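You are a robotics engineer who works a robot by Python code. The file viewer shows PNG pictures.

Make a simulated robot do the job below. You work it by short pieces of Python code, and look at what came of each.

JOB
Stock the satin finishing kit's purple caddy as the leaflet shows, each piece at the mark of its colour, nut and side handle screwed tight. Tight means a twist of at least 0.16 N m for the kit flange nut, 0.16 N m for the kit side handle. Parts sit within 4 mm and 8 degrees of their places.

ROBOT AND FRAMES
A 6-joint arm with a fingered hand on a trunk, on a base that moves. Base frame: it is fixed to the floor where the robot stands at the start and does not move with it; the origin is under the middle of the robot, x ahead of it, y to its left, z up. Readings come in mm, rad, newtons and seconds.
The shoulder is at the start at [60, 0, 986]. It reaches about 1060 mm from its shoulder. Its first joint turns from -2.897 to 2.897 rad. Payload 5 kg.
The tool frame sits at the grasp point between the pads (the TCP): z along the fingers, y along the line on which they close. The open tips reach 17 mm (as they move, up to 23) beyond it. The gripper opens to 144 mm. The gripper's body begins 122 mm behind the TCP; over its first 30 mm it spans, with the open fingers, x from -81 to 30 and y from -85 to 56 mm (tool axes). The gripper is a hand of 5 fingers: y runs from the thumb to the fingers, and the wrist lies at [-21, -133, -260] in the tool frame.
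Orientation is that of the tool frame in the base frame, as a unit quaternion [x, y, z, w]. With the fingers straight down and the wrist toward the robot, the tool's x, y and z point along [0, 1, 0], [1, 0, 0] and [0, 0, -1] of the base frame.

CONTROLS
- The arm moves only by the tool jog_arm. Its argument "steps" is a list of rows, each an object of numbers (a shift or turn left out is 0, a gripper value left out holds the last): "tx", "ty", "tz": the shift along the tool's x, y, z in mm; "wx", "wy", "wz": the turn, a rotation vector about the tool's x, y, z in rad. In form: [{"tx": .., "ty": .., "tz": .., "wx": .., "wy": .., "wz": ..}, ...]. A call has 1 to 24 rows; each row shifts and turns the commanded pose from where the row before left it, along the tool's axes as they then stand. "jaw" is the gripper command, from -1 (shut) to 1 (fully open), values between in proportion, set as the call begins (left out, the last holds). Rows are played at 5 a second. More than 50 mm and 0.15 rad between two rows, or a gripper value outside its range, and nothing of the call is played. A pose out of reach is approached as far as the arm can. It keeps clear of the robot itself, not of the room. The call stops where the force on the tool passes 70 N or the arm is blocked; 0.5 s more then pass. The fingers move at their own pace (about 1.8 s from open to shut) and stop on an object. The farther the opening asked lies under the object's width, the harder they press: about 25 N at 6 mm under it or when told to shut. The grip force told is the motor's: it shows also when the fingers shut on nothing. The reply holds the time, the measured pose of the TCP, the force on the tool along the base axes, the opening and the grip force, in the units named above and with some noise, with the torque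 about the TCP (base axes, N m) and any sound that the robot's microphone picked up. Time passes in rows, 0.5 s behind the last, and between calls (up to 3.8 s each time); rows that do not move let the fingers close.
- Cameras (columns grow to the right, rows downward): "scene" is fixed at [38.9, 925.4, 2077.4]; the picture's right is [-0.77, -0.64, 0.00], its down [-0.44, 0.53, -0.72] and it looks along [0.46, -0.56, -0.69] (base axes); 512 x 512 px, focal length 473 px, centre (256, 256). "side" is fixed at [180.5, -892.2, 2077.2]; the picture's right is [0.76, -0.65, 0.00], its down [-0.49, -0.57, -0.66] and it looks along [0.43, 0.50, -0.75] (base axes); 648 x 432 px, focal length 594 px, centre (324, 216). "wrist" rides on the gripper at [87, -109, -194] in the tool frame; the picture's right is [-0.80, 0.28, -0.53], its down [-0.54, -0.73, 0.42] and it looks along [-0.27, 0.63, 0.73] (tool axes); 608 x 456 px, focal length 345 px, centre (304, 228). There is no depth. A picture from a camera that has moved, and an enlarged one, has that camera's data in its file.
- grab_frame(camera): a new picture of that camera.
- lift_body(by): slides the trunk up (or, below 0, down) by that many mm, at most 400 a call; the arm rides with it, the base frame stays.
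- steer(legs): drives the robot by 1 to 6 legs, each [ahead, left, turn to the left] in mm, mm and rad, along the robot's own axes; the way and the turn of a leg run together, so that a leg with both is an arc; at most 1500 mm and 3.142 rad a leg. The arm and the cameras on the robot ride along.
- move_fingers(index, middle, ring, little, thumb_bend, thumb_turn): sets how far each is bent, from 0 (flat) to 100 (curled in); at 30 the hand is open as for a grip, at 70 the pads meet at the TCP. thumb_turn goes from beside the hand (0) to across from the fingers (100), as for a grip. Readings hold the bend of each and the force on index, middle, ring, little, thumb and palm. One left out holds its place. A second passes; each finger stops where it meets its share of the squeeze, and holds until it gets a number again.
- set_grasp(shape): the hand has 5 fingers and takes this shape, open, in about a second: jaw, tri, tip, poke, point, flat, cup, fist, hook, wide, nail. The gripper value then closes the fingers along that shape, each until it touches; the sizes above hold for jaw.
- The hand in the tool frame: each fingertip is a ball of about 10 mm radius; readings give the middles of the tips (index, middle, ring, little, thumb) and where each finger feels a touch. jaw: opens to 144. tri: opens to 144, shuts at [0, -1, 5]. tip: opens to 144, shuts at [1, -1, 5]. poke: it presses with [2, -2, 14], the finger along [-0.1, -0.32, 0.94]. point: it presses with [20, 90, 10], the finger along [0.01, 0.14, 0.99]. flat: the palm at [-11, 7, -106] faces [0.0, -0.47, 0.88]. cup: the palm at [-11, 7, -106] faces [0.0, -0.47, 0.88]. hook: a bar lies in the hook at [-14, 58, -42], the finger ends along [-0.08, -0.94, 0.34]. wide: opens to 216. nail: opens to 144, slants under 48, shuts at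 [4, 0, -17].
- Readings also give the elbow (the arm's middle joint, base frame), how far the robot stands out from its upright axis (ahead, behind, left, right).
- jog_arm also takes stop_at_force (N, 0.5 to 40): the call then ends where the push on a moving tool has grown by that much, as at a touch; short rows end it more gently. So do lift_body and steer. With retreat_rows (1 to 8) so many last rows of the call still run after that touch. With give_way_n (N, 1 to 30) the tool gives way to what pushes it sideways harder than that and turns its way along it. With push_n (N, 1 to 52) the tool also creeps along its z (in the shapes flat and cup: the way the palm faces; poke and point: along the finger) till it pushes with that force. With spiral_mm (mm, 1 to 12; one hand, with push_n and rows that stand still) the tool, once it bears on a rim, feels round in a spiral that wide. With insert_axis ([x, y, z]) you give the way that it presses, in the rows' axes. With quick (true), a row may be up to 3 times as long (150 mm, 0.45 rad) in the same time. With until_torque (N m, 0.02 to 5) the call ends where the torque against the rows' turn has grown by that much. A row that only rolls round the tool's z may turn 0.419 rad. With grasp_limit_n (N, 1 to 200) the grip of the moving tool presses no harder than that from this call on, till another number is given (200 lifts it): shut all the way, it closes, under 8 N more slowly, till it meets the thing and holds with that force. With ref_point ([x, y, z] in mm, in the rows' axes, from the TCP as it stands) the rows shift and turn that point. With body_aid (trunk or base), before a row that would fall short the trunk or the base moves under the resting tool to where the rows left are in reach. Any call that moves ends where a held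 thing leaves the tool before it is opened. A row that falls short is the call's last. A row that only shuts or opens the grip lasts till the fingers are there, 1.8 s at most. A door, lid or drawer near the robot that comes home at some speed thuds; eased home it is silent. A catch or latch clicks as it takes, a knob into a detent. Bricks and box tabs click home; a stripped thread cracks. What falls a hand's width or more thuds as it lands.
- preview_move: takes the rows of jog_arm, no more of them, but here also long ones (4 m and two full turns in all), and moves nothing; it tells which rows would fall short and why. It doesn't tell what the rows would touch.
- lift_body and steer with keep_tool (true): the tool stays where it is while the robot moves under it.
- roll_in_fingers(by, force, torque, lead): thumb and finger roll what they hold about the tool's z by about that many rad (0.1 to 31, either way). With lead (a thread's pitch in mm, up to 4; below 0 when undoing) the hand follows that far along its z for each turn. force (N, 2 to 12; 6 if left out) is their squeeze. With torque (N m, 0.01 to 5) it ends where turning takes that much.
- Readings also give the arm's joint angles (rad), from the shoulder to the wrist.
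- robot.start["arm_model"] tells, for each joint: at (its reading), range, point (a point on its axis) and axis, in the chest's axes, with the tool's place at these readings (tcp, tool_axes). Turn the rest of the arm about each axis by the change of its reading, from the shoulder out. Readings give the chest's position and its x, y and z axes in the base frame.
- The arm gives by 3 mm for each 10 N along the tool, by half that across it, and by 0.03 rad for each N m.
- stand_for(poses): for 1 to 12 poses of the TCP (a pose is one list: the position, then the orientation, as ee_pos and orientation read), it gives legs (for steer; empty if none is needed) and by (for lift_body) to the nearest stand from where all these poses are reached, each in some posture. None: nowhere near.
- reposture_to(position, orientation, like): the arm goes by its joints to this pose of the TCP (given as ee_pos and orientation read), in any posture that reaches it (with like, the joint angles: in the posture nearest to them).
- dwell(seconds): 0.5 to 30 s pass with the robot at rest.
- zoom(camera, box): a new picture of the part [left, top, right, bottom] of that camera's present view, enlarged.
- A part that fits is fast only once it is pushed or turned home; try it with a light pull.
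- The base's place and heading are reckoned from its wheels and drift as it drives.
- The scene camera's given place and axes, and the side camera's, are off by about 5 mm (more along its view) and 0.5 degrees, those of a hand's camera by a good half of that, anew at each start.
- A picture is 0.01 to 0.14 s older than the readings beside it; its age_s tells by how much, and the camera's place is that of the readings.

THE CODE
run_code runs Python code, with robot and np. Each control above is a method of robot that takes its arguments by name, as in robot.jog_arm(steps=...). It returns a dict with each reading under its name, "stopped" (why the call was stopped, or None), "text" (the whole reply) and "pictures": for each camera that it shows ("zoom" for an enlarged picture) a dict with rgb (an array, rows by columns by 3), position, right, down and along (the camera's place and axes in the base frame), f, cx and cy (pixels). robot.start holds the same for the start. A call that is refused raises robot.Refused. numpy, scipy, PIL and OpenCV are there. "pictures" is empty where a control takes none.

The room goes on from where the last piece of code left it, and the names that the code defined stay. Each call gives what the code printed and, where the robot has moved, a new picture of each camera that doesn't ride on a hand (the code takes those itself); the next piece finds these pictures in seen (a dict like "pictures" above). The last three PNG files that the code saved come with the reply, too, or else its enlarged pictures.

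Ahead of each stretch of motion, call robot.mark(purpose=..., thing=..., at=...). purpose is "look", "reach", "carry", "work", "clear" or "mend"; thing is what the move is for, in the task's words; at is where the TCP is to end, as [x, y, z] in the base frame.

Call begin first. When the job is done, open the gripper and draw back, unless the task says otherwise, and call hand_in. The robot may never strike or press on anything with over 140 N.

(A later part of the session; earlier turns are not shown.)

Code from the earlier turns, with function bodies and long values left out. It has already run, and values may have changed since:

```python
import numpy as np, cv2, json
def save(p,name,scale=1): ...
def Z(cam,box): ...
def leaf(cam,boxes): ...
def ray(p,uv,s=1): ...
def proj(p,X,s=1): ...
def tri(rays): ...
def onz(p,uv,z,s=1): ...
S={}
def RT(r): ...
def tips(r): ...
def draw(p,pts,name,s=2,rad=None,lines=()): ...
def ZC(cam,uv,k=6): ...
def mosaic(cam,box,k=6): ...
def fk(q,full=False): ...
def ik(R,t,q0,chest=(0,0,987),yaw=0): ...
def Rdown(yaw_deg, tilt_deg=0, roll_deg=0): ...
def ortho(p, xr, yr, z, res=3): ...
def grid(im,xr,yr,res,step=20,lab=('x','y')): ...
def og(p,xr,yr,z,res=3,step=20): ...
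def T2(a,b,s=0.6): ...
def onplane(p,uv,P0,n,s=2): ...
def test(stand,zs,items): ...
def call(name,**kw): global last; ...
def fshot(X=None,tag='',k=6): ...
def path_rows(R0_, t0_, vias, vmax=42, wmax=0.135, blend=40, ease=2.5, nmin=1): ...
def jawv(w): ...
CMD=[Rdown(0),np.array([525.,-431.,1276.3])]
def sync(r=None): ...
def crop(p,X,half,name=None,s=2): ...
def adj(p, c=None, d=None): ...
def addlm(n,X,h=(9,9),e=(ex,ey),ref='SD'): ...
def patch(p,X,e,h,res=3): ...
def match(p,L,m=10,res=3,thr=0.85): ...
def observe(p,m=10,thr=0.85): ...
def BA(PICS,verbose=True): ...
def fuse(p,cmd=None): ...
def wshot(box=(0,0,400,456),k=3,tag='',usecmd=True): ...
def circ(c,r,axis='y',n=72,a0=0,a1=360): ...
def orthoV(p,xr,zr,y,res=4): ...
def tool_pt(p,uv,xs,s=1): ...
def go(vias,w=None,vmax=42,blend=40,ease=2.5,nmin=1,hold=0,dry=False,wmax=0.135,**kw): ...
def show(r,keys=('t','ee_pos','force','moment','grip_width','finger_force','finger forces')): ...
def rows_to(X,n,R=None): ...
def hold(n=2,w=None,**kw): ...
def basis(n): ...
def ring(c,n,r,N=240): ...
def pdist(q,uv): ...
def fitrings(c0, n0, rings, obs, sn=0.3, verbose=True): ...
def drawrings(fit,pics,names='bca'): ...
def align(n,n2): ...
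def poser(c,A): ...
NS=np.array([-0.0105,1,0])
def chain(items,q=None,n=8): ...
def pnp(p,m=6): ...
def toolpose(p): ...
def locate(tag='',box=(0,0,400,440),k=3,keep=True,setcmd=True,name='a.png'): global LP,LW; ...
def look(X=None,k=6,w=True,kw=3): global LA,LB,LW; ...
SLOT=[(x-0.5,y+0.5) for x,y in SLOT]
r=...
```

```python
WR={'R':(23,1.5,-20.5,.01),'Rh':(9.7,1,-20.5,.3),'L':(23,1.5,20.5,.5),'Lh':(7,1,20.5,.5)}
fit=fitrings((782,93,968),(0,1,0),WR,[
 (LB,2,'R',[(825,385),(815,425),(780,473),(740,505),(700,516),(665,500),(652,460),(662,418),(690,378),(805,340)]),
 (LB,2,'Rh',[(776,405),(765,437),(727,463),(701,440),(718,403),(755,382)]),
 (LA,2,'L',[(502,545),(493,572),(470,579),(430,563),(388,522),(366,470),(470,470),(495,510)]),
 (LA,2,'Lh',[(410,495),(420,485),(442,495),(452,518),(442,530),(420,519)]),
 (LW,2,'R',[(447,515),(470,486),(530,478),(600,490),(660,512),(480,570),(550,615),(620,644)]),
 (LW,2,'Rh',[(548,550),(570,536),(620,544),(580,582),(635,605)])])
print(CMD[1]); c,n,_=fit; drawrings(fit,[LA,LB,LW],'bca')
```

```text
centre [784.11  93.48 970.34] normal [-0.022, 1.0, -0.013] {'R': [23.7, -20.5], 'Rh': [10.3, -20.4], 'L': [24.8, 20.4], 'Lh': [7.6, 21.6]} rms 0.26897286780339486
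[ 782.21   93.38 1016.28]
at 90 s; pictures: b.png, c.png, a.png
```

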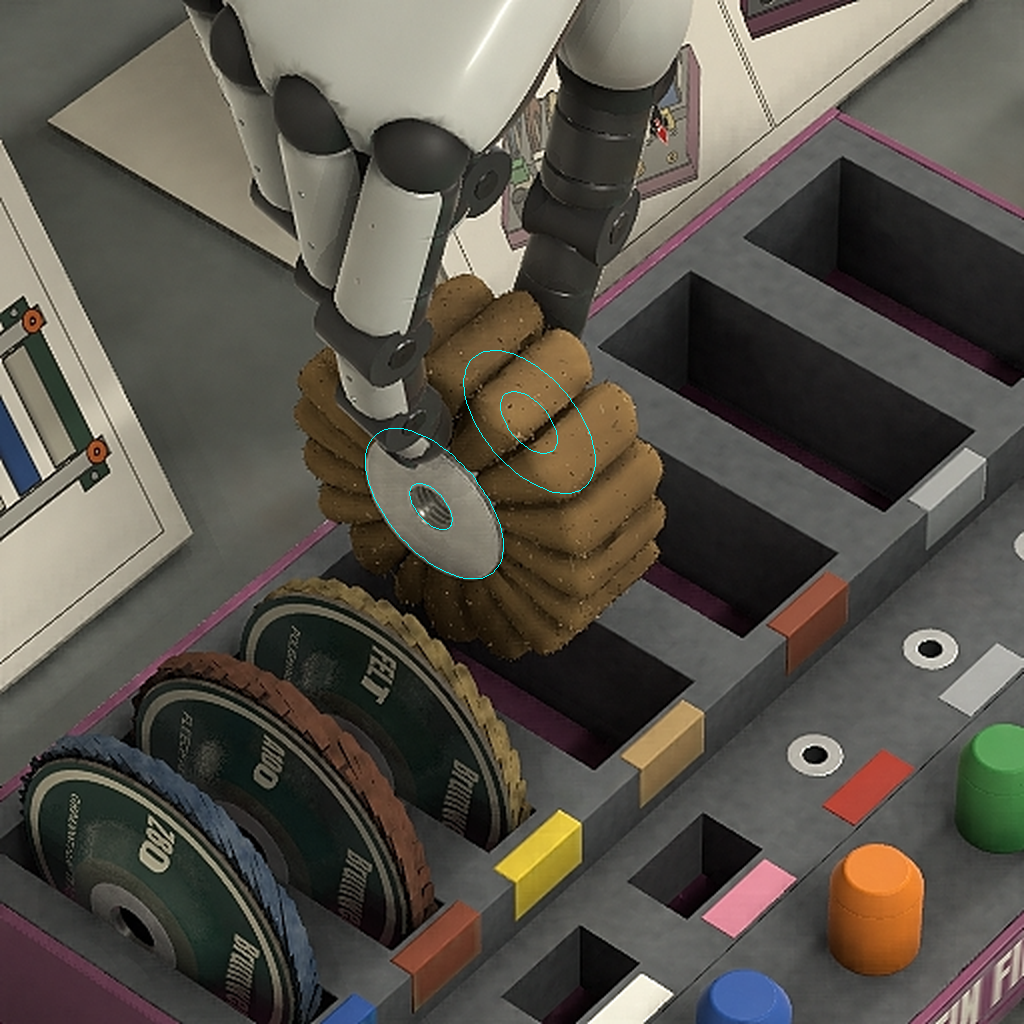

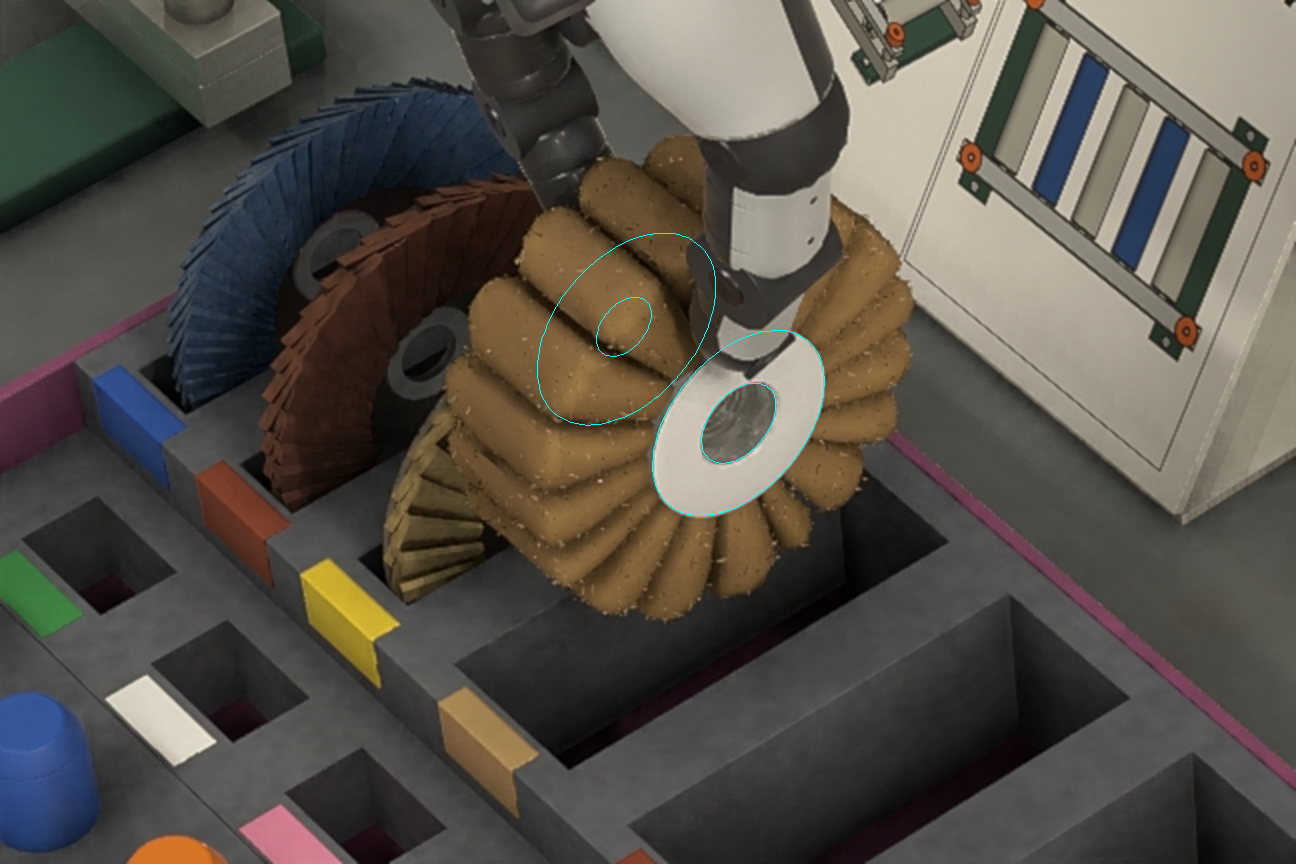

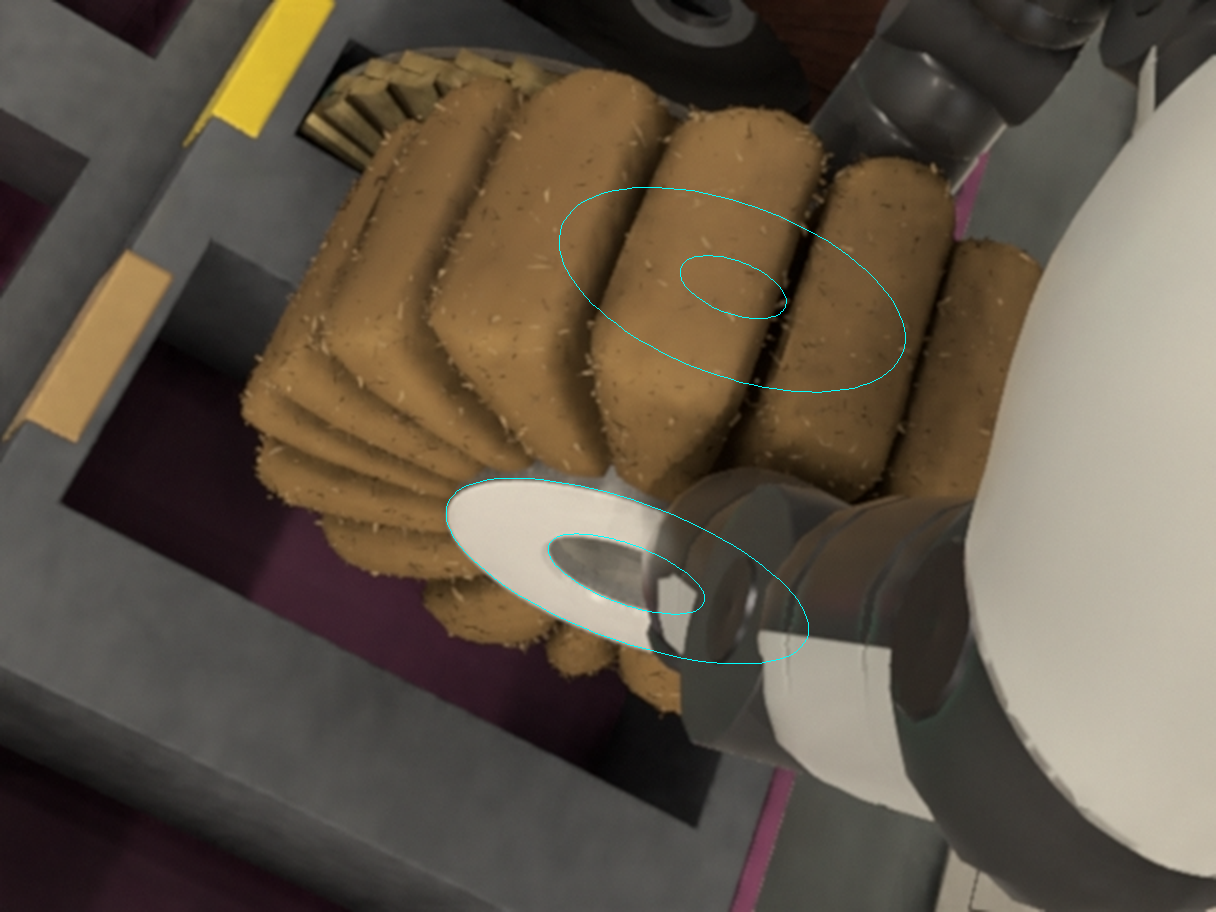

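```python
pz=poser(c,align(n,NS)); x,y=SLOT[3]
r=go([pz((x,y,961)),pz((x,y,902))],stop_at_force=5,vmax=14,blend=4); print(r['fingertips'], 'centre z',CMD[1][2]-pz((0,0,0))[0][2])
```

```text
t 93.1 | ee_pos [776.9, 90.0, 954.2] | force [1.1, -0.5, 0.5] | moment [-0.04, -0.01, -0.04] | grip_width 36.7 | finger_force 25.5 | finger forces [23.3, 0.0, 0.0, 0.1, 23.9, 0.0] | yaw 90.0 tilt 0.6
    touch: [[0.2, 20.3, 5.2], -, -, -, [-1.1, -21.3, 4.1]] / stopped in row 7: the force on the tool changed by as much as was asked; the commanded pose now lies on the row's line, as far along as the tool got
    cmd [778.31  90.83 954.21]
[[-0.3, 28.3, 4.3], [-11.2, -3.1, -83.9], [-35.3, -5.8, -93.4], [-52.6, -6.6, -100.9], [-1.2, -28.3, 3.9]] centre z 908.2736817641521
at 93 s; pictures: scene, side
```

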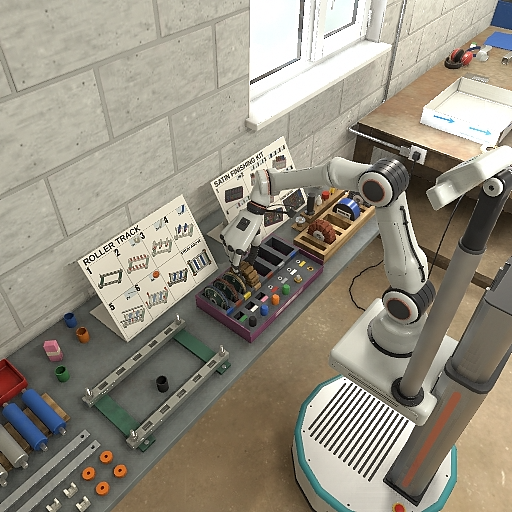

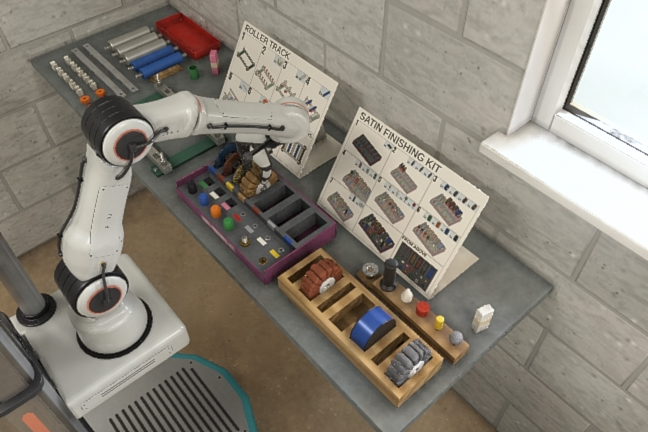

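```python
chain([((778,89,1010),90),((704,-263,1010),90.6),((704,-263,954),90.6),((704,-263,1020),90.6),((712,-215,1050),72),((745,-100,1075),0),((778,15,1066),-76),((781,25,1014),-89.4),((781,25,954),-89.4)])
print(go([((778,89,1010),90),((704,-263,1010),90.6),((704,-263,954),90.6)],dry=True)[0][-1])
```

```text
[ 778   89 1010] [ 0.01  0.28  1.7   0.25  1.49 -2.26] err 0.0 0.0
[ 704 -263 1010] [ 0.67  0.42  1.51 -0.19  2.03 -2.99] err 0.0 0.0
[ 704 -263  954] [ 0.67  0.47  1.57 -0.11  1.88 -2.97] err 0.0 0.0
[ 704 -263 1020] [ 0.67  0.41  1.49 -0.2   2.06 -3.  ] err 0.0 0.0
[ 712 -215 1050] [ 0.64  0.23  1.66  0.04  1.81 -2.58] err 0.0 0.0
[ 745 -100 1075] [ 0.24 -0.26  2.13  0.04  0.76 -0.58] err 0.0 0.0
[ 778   15 1066] [-0.38  0.13  1.75 -1.16  1.68  1.35] err 0.0 0.0
[ 781   25 1014] [-0.39  0.27  1.7  -1.14  1.76  1.56] err 0.0 0.0
[781  25 954] [-0.39  0.33  1.77 -1.09  1.62  1.7 ] err 0.0 0.0
13 rows; every row is in reach
fingertips at the last pose, as now bent (base frame): [[702.0, -237.0, 946.0], [714.0, -268.0, 1035.0], [738.0, -271.0, 1044.0], [755.0, -272.0, 1051.0], [703.0, -293.0, 947.0]]
{'tx': 0.0, 'ty': 0.0, 'tz': 12.801, 'wx': 0.0, 'wy': 0.0, 'wz': -0.0}
at 93 s; pictures: scene, side
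```

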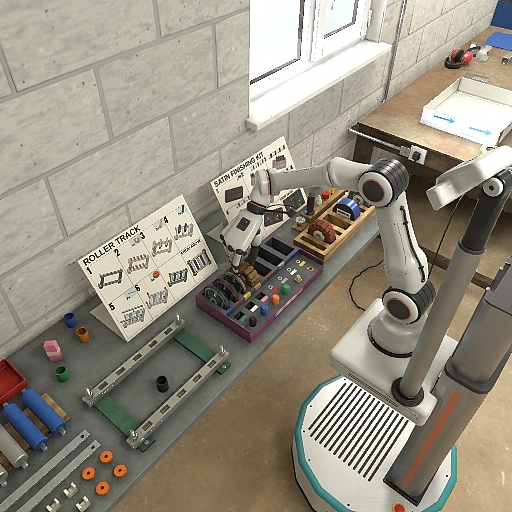

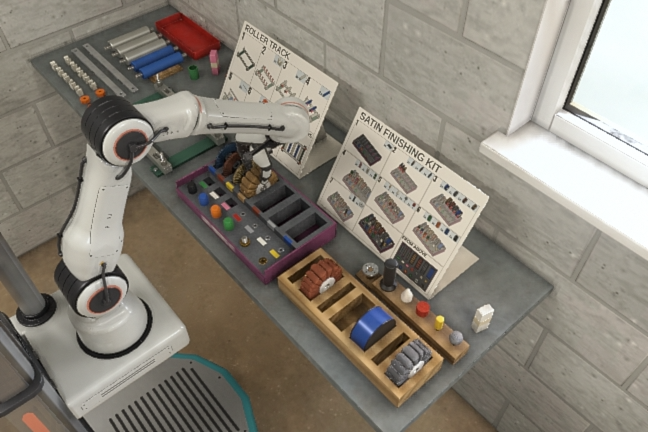

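```python
for rl in(-10,10):
    Rr=Rdown(90.6,0,rl); print(rl,Rr[:,2])
    chain([((704,-263,1010),Rr),((704,-263,954),Rr),((704,-263,1020),Rr)])
```

```text
-10 [ 0.17  0.   -0.98]
[ 704 -263 1010] [ 0.69  0.31  1.65 -0.02  1.83 -3.  ] err 15.4 15.4
[ 704 -263  954] [ 0.69  0.36  1.71  0.05  1.7  -3.  ] err 15.9 15.9
[ 704 -263 1020] [ 0.69  0.3   1.64 -0.03  1.86 -3.  ] err 15.6 15.7
10 [-0.17 -0.   -0.98]
[ 704 -263 1010] [ 0.62  0.52  1.36 -0.36  2.21 -2.95] err 0.0 0.0
[ 704 -263  954] [ 0.62  0.57  1.43 -0.27  2.05 -2.9 ] err 0.0 0.0
[ 704 -263 1020] [ 0.62  0.52  1.35 -0.38  2.25 -2.96] err 0.0 0.0
at 93 s; pictures: none, as the robot has not moved
```

```python
robot.mark(purpose='clear',thing='tan fleece wheel',at=[778.3,89,995])
r=hold(1,w=44); print(r['fingertips'])
Rr=Rdown(90.6,0,8)
robot.mark(purpose='reach',thing='red fleece wheel',at=[704,-263,954])
r=go([((778.3,88,1012),None),((706,-240,1012),Rr),((704,-263,990),Rr)],blend=22,vmax=44); print(r['fingertips'],r['joint angles'])
p=locate('A10'); look((704,-263,950),w=False)
save(np.vstack([og(p,(685,725),(-300,-225),957,6,5) for p in(LW,adj(S['SC']),adj(S['SD']))]),'a.png')
```

```text
t 93.9 | ee_pos [776.6, 90.3, 954.4] | force [0.6, -0.1, -1.1] | moment [0.01, 0.0, 0.0] | grip_width 41.9 | finger_force 0.1 | finger forces [0.6, 0.0, 0.1, 0.1, 0.2, 0.1] | yaw 90.0 tilt 0.7
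    mean force: [0.48, -0.32, 0.18] / touch: [[-0.2, 42.2, -1.1], -, -, -, -]
[[-1.3, 30.3, 5.8], [-11.2, -3.1, -83.9], [-35.3, -5.8, -93.4], [-52.6, -6.6, -100.9], [-0.6, -31.6, 4.1]]
t 96.7 | ee_pos [705.6, -264.8, 986.2] | force [-0.2, 0.0, -0.7] | moment [0.0, 0.0, 0.0] | grip_width 45.9 | finger_force 0.0 | finger forces [0.0, 0.0, 0.1, 0.1, 0.1, 0.0] | yaw 90.5 tilt 7.9
    meas-cmd [ 1.6 -1.8 -3.8] [ 0.38 -0.09 -0.05]
[[1.1, 31.9, 5.9], [-12.3, -6.0, -67.2], [-35.6, -10.0, -79.0], [-51.1, -10.8, -87.5], [-0.1, -33.2, 3.8]] [0.63, 0.525, 0.0, 1.412, -0.283, 2.112, -2.941]
marks 28 med 0.11 bad ['rackFL'] d [-0.01  0.04  0.27] [-0.05  0.01 -0.08]
true-cmd [ 2.79 -1.85 -2.8 ] [ 0.36 -0.14 -0.11]
at 97 s; pictures: scene, side, b.png, c.png, a.png
```

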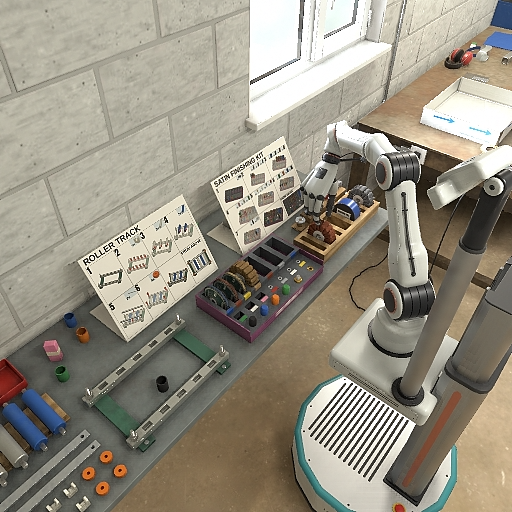

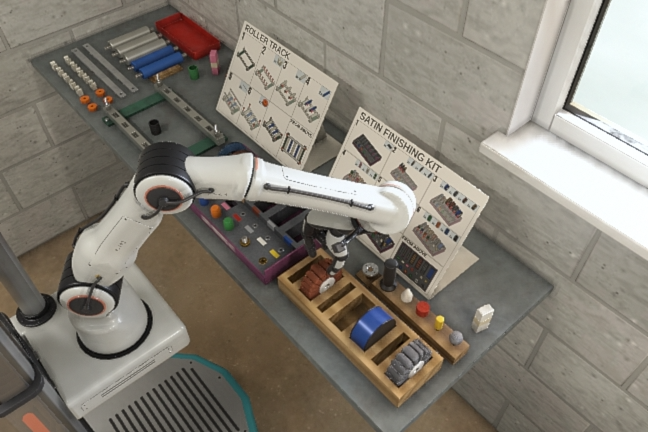

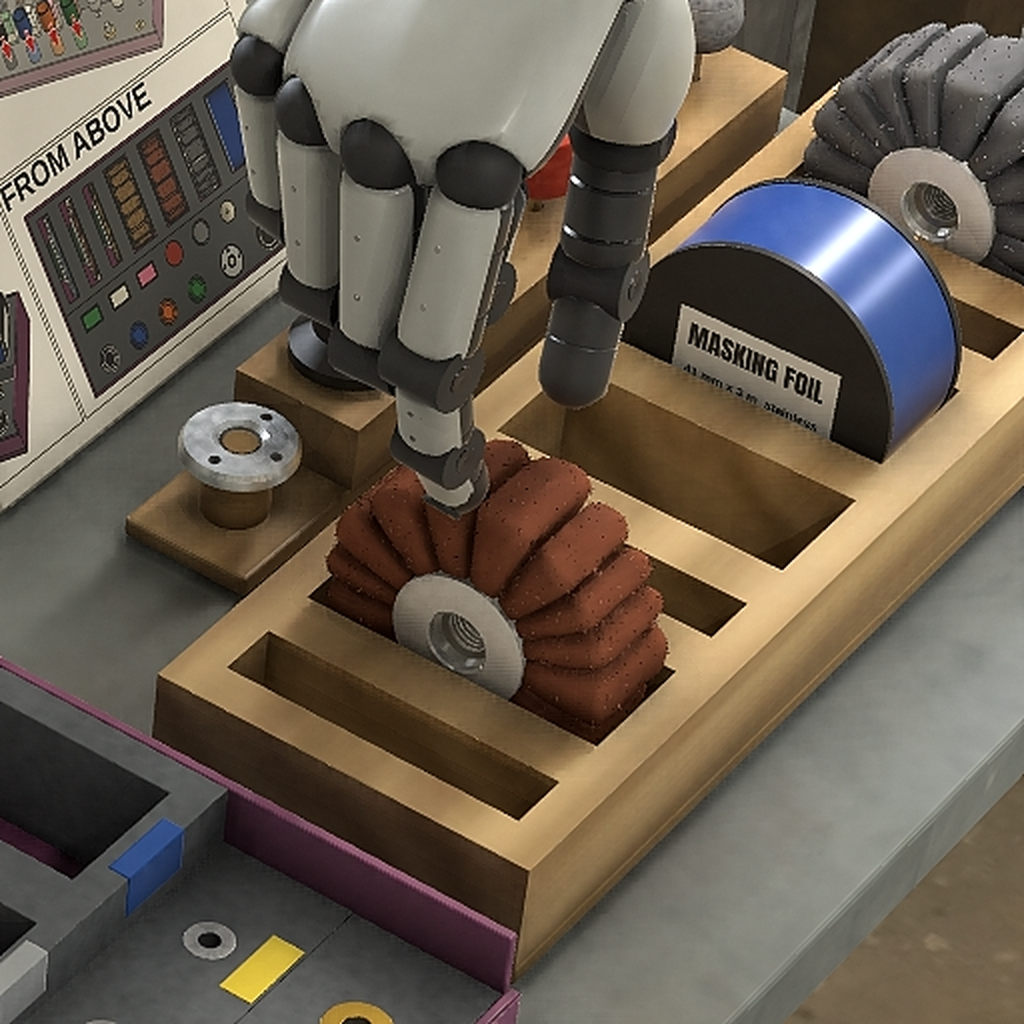

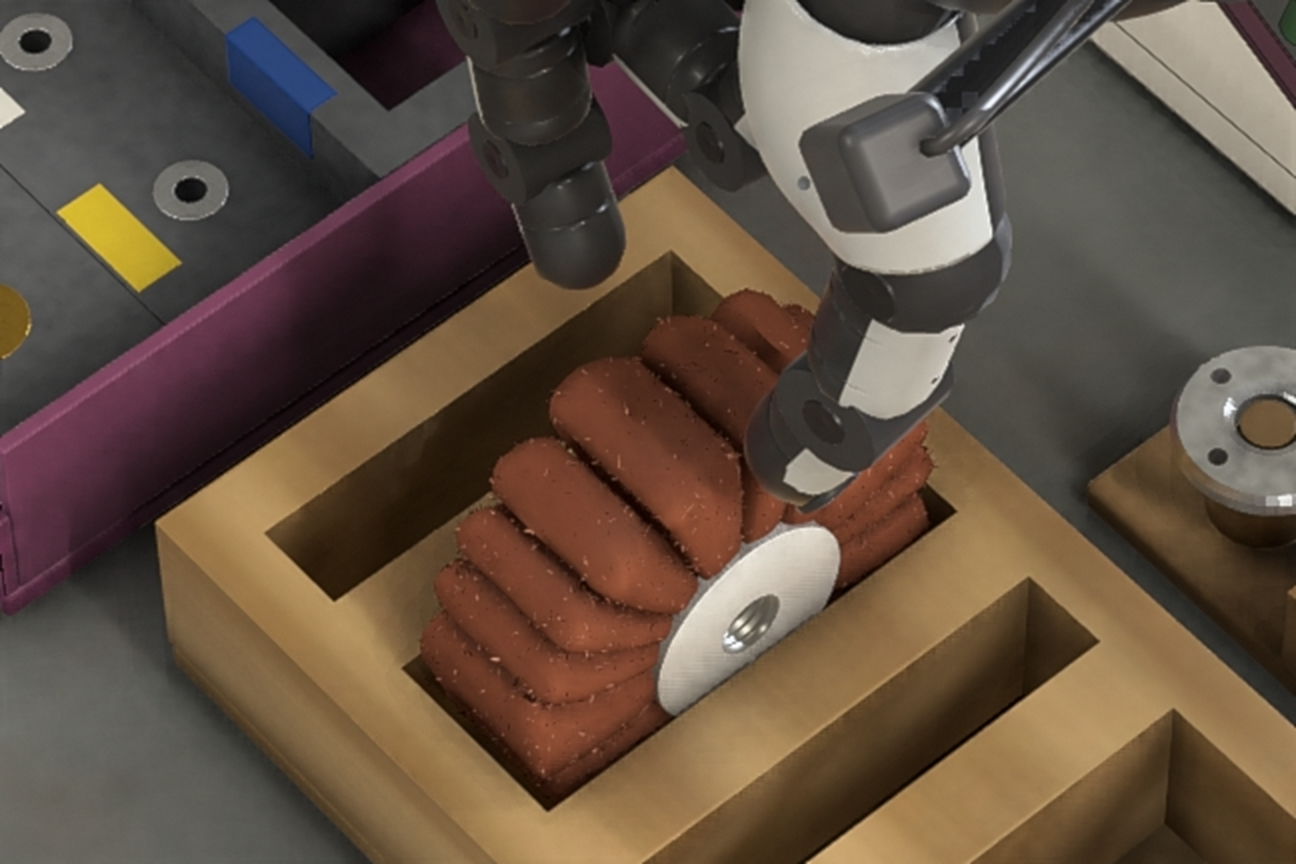

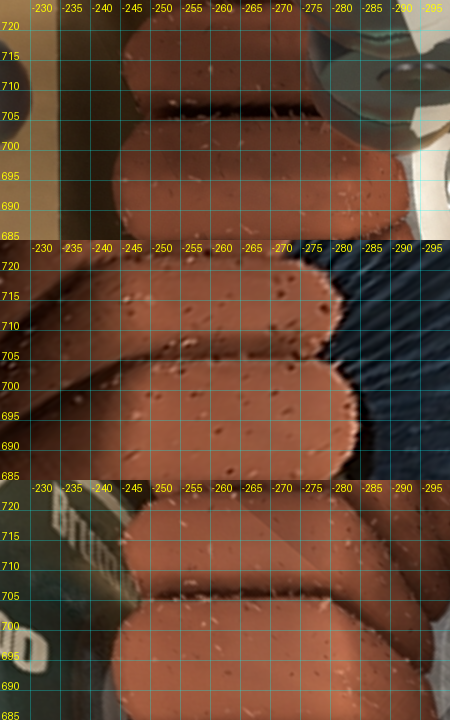

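```python
r=go([((704.5,-263.6,975),Rr),((704.5,-263.6,954),Rr)],w=52,blend=4,vmax=10,ease=1.5)
r=hold(2,w=0); print(r['fingertips'])
if r['grip_width']>30:
    robot.mark(purpose='carry',thing='red fleece wheel',at=[781,25.7,954])
    r=go([((704.5,-263.6,1014),Rr)],vmax=22,ease=1.6)
    R2=Rdown(-89.4,0,8)
    r=go([((710,-225,1045),Rdown(74,0,8)),((745,-110,1075),Rdown(0,0,8)),((778,5,1068),Rdown(-77,0,8)),((781,25,1014),R2)],wmax=0.149,vmax=48,ease=1.6,blend=30); print(r['fingertips'])
    p=locate('A11'); look((781,25,960))
```

```text
t 98.0 | ee_pos [700.8, -264.0, 952.3] | force [-0.5, 0.4, 0.2] | moment [-0.01, -0.02, -0.05] | grip_width 51.9 | finger_force 0.0 | finger forces [0.0, 0.1, 0.0, 0.0, 0.0, 0.0] | yaw 90.7 tilt 8.4
    meas-cmd [-3.7 -0.4 -1.7] [-0.07  0.38  0.09]
t 99.7 | ee_pos [700.8, -264.0, 952.3] | force [-0.1, -0.6, -0.2] | moment [0.0, -0.03, -0.04] | grip_width 37.1 | finger_force 24.2 | finger forces [21.9, 0.0, 0.0, 0.0, 21.9, 0.1] | yaw 90.7 tilt 8.3
    mean force: [0.12, -0.22, 0.02] / touch: [[-0.1, 20.1, 5.2], -, -, -, [0.1, -21.6, 4.4]]
[[0.3, 25.9, 4.9], [-11.9, -6.0, -78.7], [-34.8, -9.7, -88.7], [-52.1, -9.7, -97.2], [0.1, -30.4, 3.4]]
t 101.0 | ee_pos [699.2, -264.7, 1012.9] | force [-0.8, -0.8, -0.9] | moment [0.01, -0.04, -0.02] | grip_width 37.1 | finger_force 24.5 | finger forces [21.9, 0.0, 0.1, 0.0, 21.9, 0.0] | yaw 90.6 tilt 7.9
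    touch: [[0.0, 19.8, 5.2], -, -, -, [-0.3, -21.7, 3.5]]
    meas-cmd [-5.3 -1.1 -1.1] [-0.07 -0.09 -0.02]
t 106.7 | ee_pos [777.5, 24.2, 1010.6] | force [0.8, 0.1, -2.3] | moment [0.0, -0.02, -0.03] | grip_width 36.9 | finger_force 25.2 | finger forces [22.0, 0.0, 0.0, 0.1, 21.9, 0.1] | yaw -89.1 tilt 7.8
    touch: [[-0.5, 20.2, 5.2], -, -, -, [-0.7, -22.7, 4.2]]
    meas-cmd [-3.5 -0.8 -3.4] [-0.06  0.2   0.31]
[[0.3, 25.9, 4.9], [-13.0, -2.9, -82.5], [-35.9, -6.2, -93.8], [-52.1, -8.0, -100.8], [-1.5, -30.4, 4.0]]
marks 42 med 0.12 bad [] d [-1.22  0.65  1.08] [ 0.09 -0.04 -0.03]
true-cmd [-4.2   1.13 -2.49] [0.02 0.19 0.25]
at 107 s; pictures: scene, side, b.png, c.png, a.png
```

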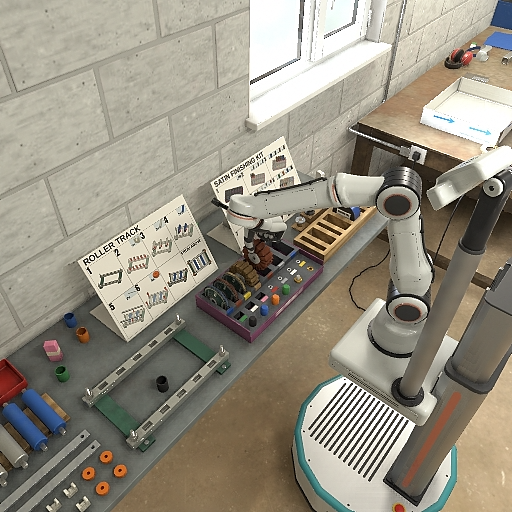

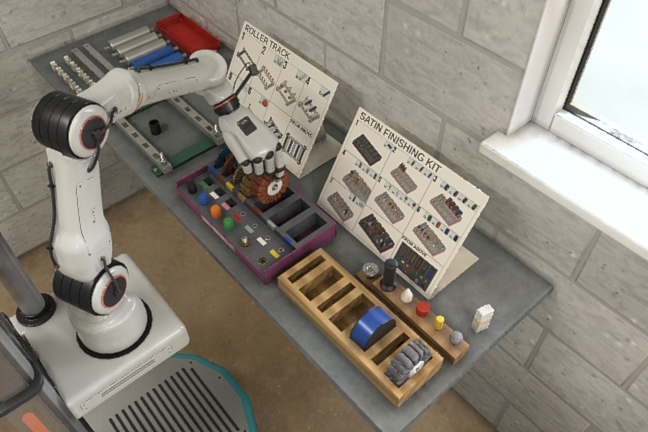

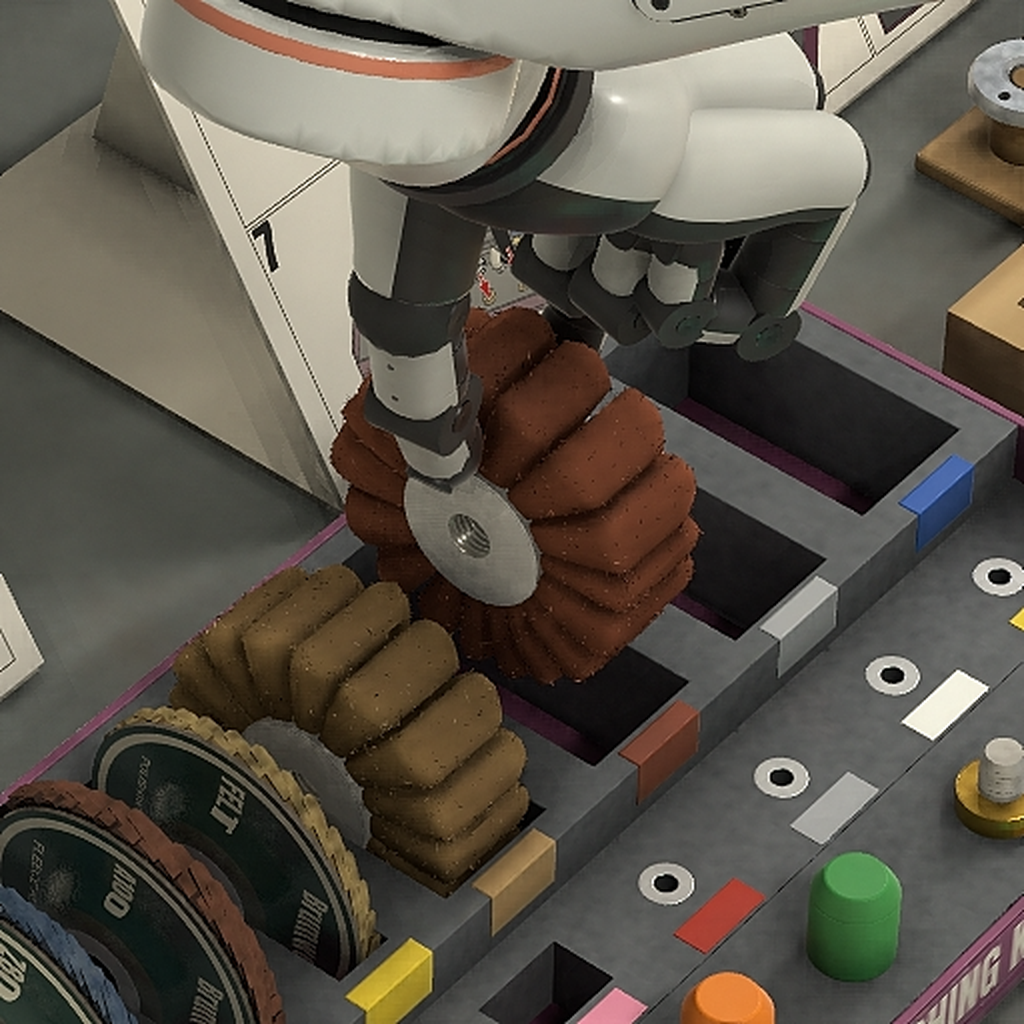

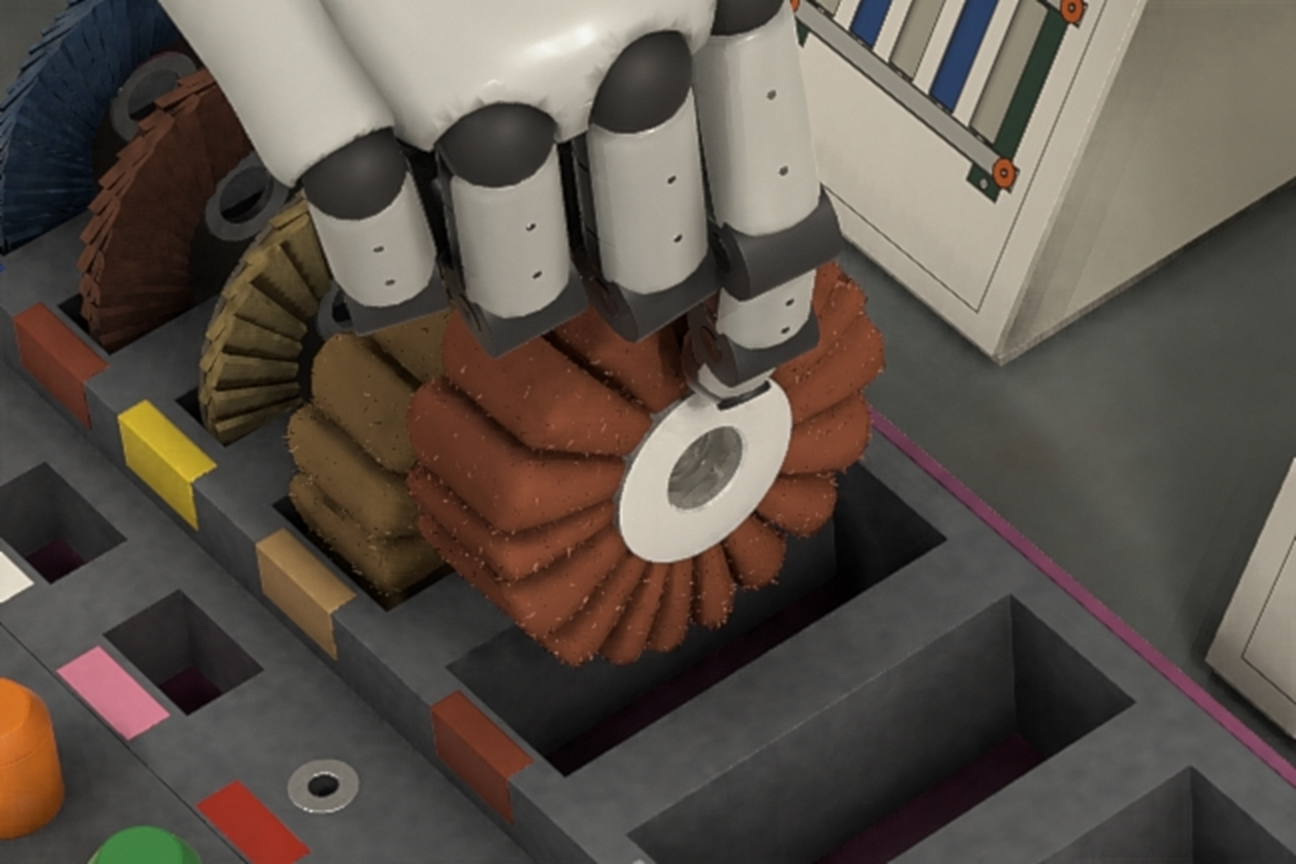

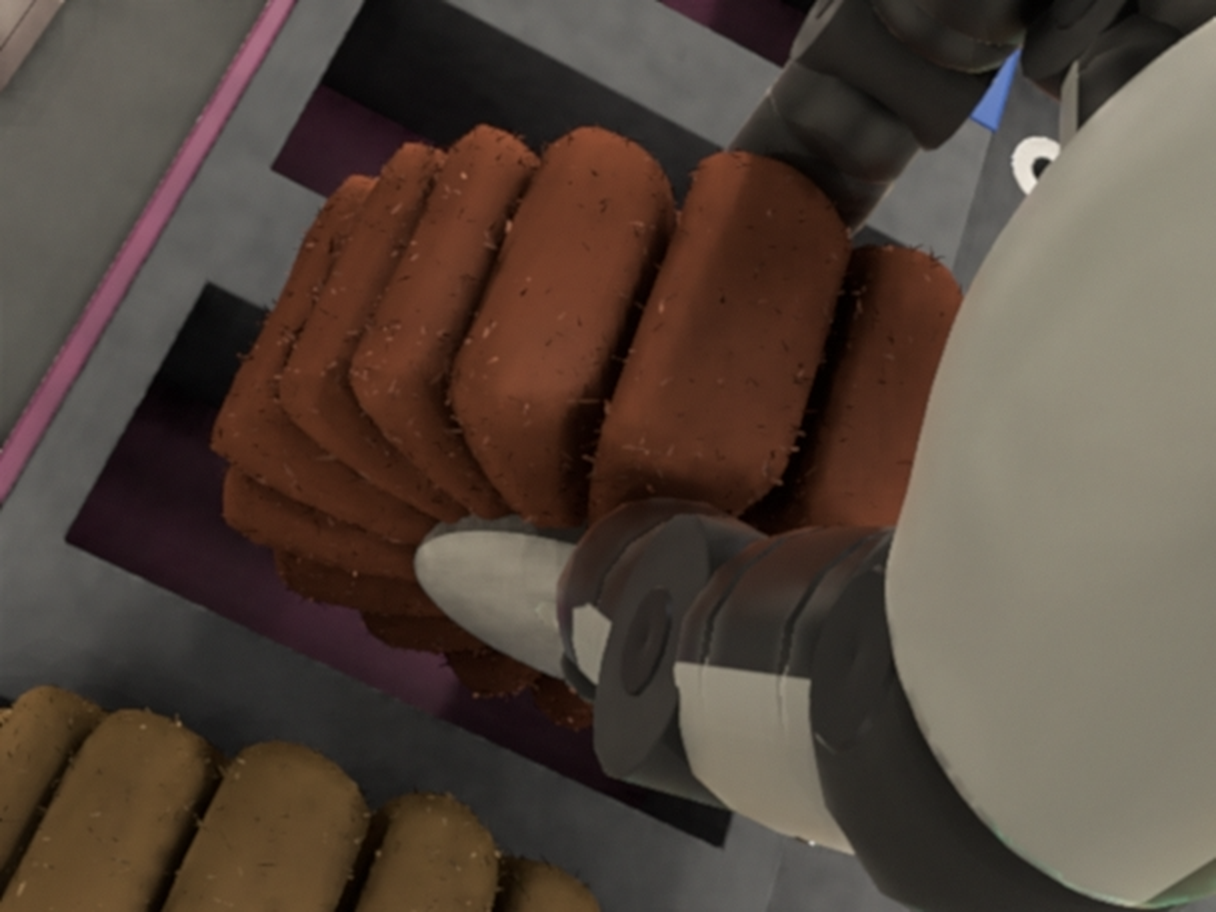

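```python
WR={'R':(23.7,1,-20.5,.01),'Rh':(10.3,1,-20.5,.3),'L':(24.8,1,20.5,.5),'Lh':(7.6,1,21,.5)}
fit=fitrings((774,27,966),(0,1,0),WR,[
 (LB,2,'R',[(792,428),(782,470),(748,518),(706,551),(665,562),(630,545),(619,505),(630,462),(660,420),(778,383)]),
 (LB,2,'Rh',[(742,450),(731,482),(693,508),(668,485),(684,448),(722,427)]),
 (LA,2,'L',[(540,572),(531,598),(508,606),(468,590),(427,550),(404,495),(508,497),(533,537)]),
 (LA,2,'Lh',[(448,523),(458,513),(480,523),(490,546),(480,558),(458,547)]),
 (LW,2,'L',[(415,570),(440,536),(500,531),(570,545),(445,613),(510,655),(555,677)])])
print(CMD[1]); c,n,_=fit
pz=poser(c,align(n,NS)); x,y=SLOT[4]; print(pz((x,y,958))[0])
```

```text
centre [773.82  26.66 965.6 ] normal [-0.038, 0.999, -0.006] {'R': [24.2, -20.5], 'Rh': [10.4, -20.5], 'L': [24.4, 20.7], 'Lh': [7.6, 21.5]} rms 0.3335485145156508
[ 776.8    26.13 1011.51]
[ 783.96   24.8  1003.91]
at 107 s; pictures: none, as the robot has not moved
```

```python
r=go([pz((x+0.7,y,961)),pz((x+0.7,y,902))],stop_at_force=5,vmax=14,blend=3); print(r['fingertips'], 'centre z',CMD[1][2]-pz((0,0,0))[0][2])
```

```text
t 108.4 | ee_pos [784.8, 21.1, 999.0] | force [0.3, 1.2, -1.1] | moment [0.05, -0.03, 0.01] | grip_width 37.1 | finger_force 24.6 | finger forces [22.9, 0.0, 0.0, 0.1, 23.7, 0.0] | yaw -91.0 tilt 8.0
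    touch: [[0.3, 19.0, 4.9], -, -, -, [0.3, -22.8, 4.2]] / stopped in row 3: the force on the tool changed by as much as was asked; the commanded pose now lies on the row's line, as far along as the tool got
    cmd [784.66  24.8  999.01]
[[0.3, 25.9, 4.9], [-13.0, -2.9, -82.5], [-35.9, -6.2, -93.8], [-52.1, -8.0, -100.8], [-0.4, -30.3, 3.5]] centre z 953.0965832280838
at 108 s; pictures: scene, side
```

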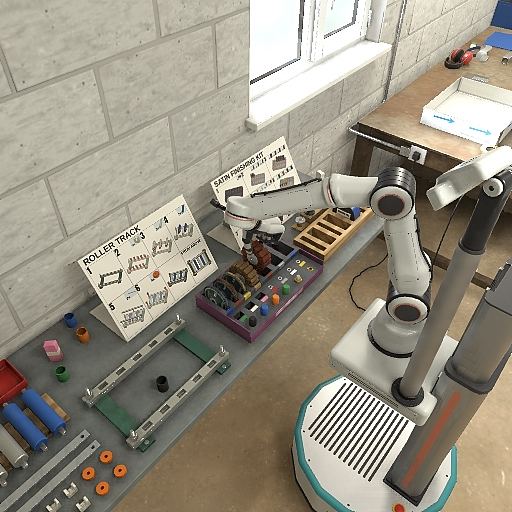

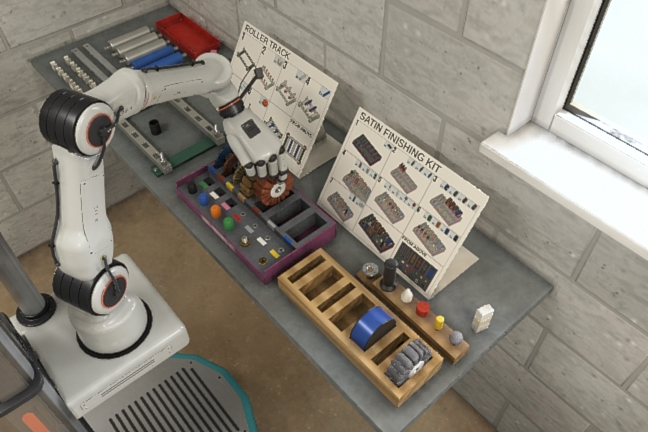

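```python
p=locate('A12',keep=False,setcmd=False); look((781,25,940))
```

```text
marks 42 med 0.12 bad [] d [-0.54  1.27  0.15] [0.09 0.06 0.01]
true-cmd [-0.13 -1.49  0.4 ] [-0.26 -0.08 -0.13]
at 108 s; pictures: b.png, c.png, a.png
```

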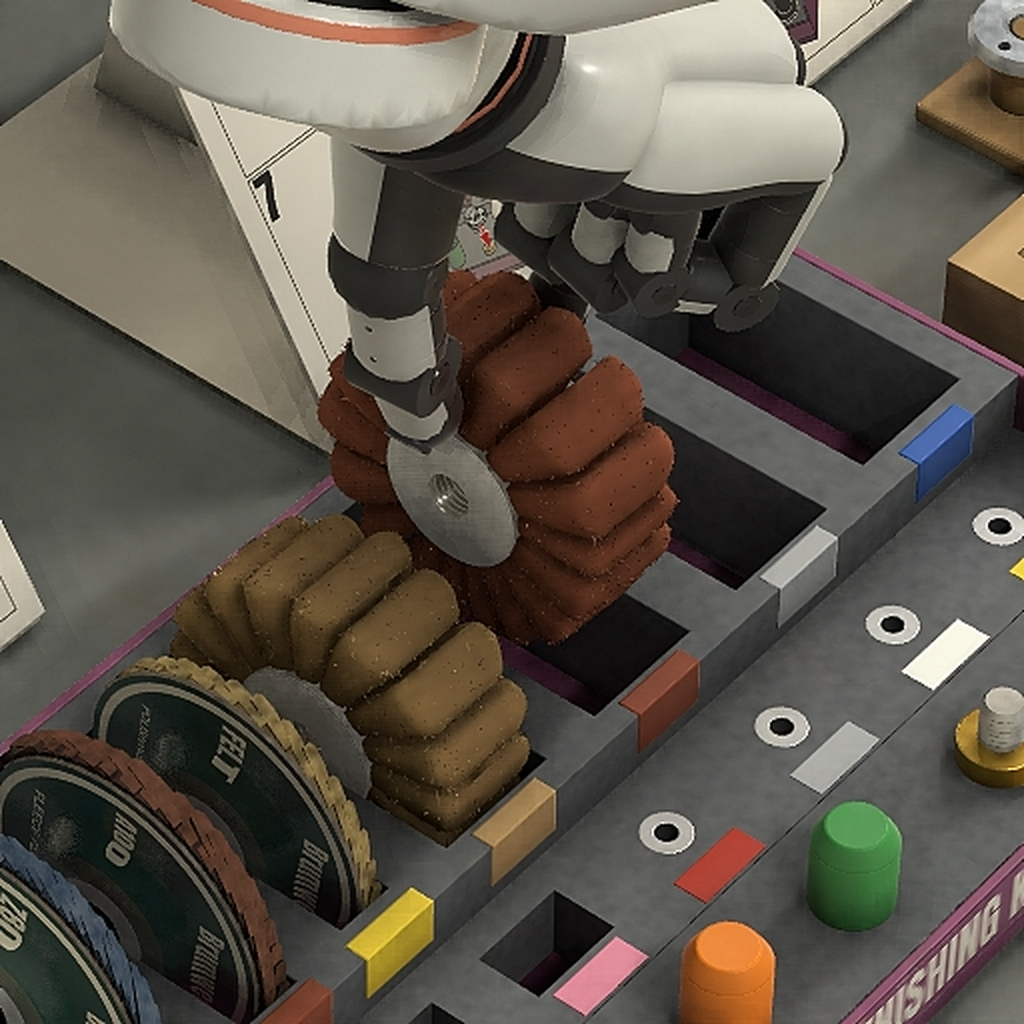

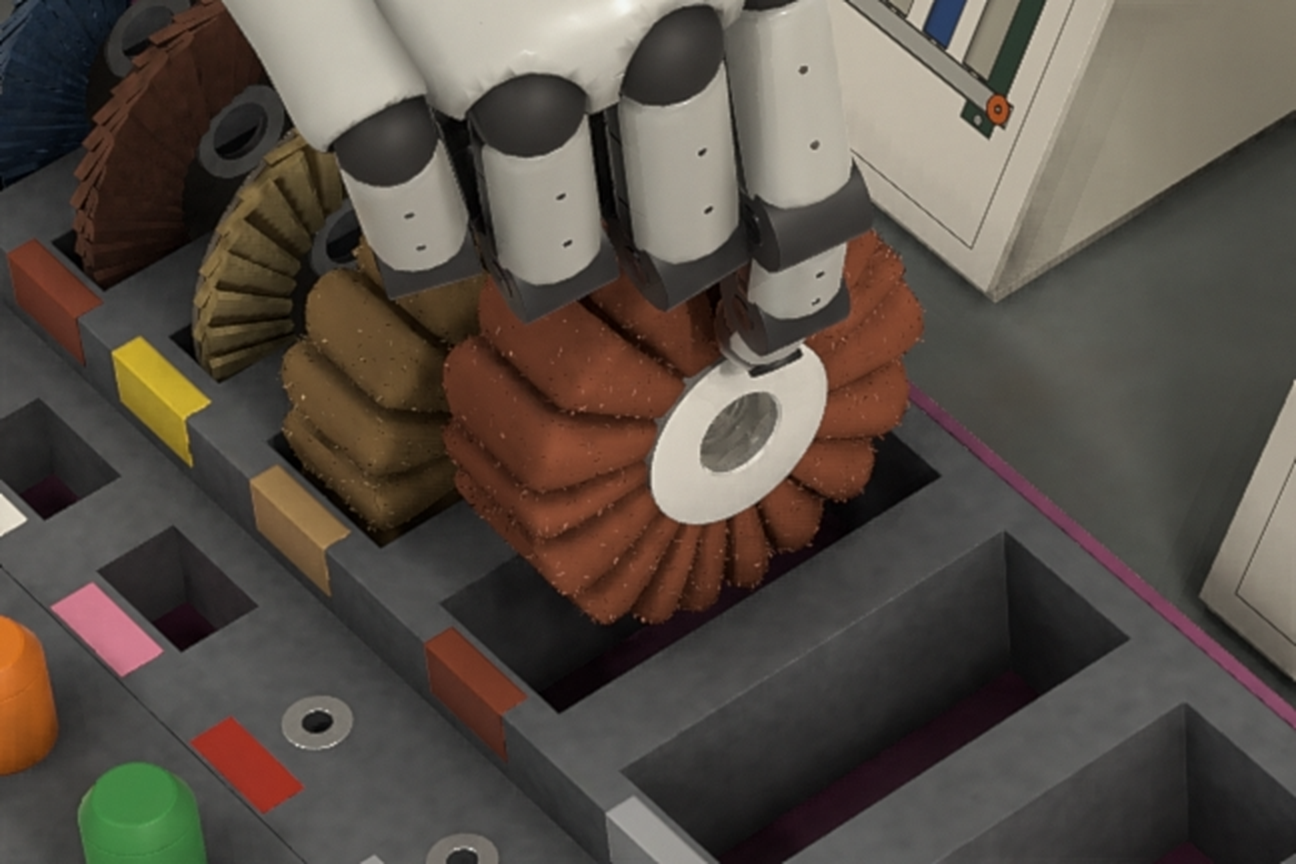

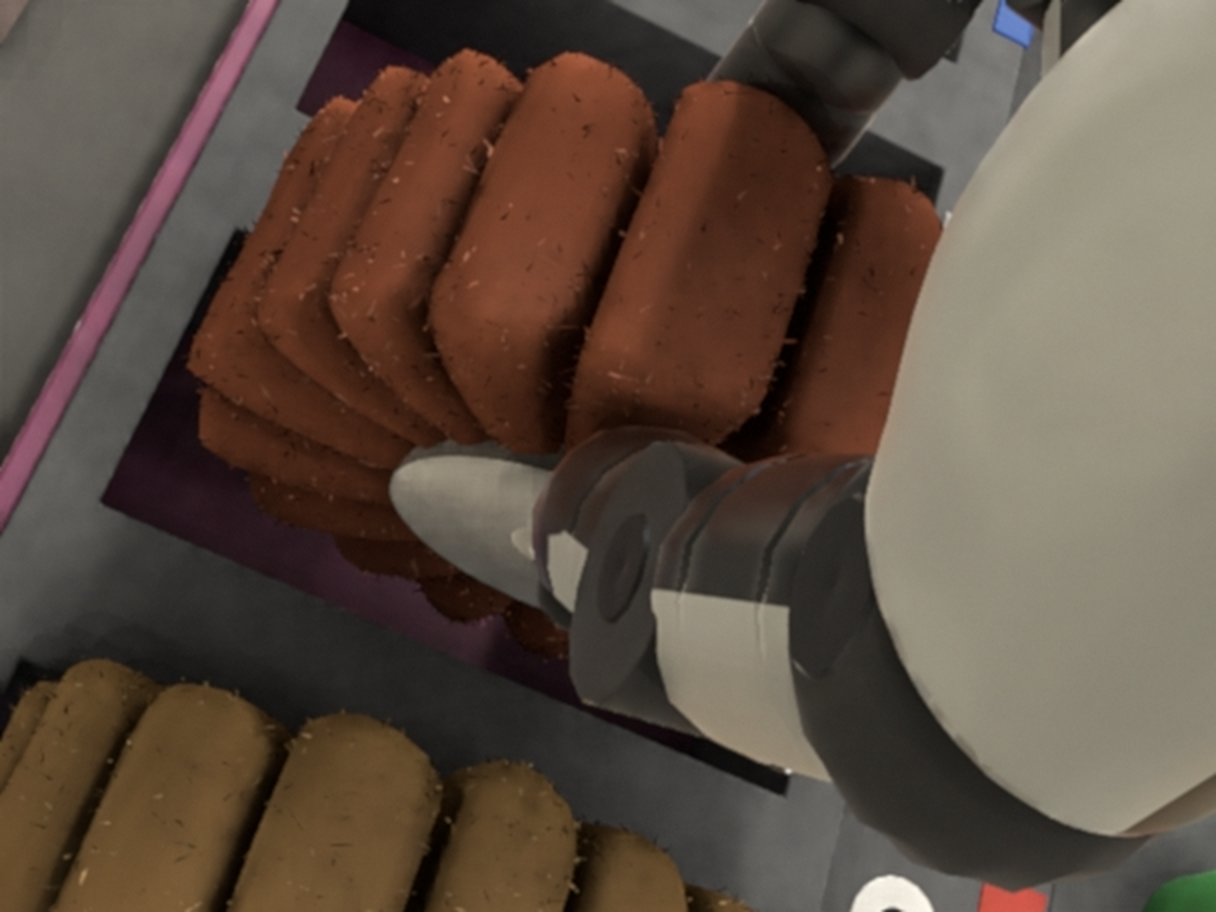

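```python
r=go([pz((x+0.5,y+1.2,949)),pz((x+0.5,y+1.0,902))],stop_at_force=5,vmax=14,blend=2); print(r['fingertips'], 'centre z',CMD[1][2]-pz((0,0,0))[0][2])
```

```text
t 111.2 | ee_pos [784.4, 24.4, 953.5] | force [0.3, -0.3, -0.5] | moment [0.02, -0.02, 0.0] | grip_width 37.2 | finger_force 25.0 | finger forces [24.0, 0.1, 0.0, 0.0, 24.0, 0.0] | yaw -91.0 tilt 8.0
    touch: [[0.2, 19.9, 4.9], -, -, -, [-0.1, -23.2, 3.1]] / stopped in row 6: the force on the tool changed by as much as was asked; the commanded pose now lies on the row's line, as far along as the tool got
    cmd [784.46  25.82 953.5 ]
[[0.3, 25.9, 4.9], [-13.0, -2.9, -82.5], [-35.9, -6.2, -93.8], [-52.1, -8.0, -100.8], [-0.4, -30.3, 3.5]] centre z 907.5897183568164
at 111 s; pictures: scene, side
```

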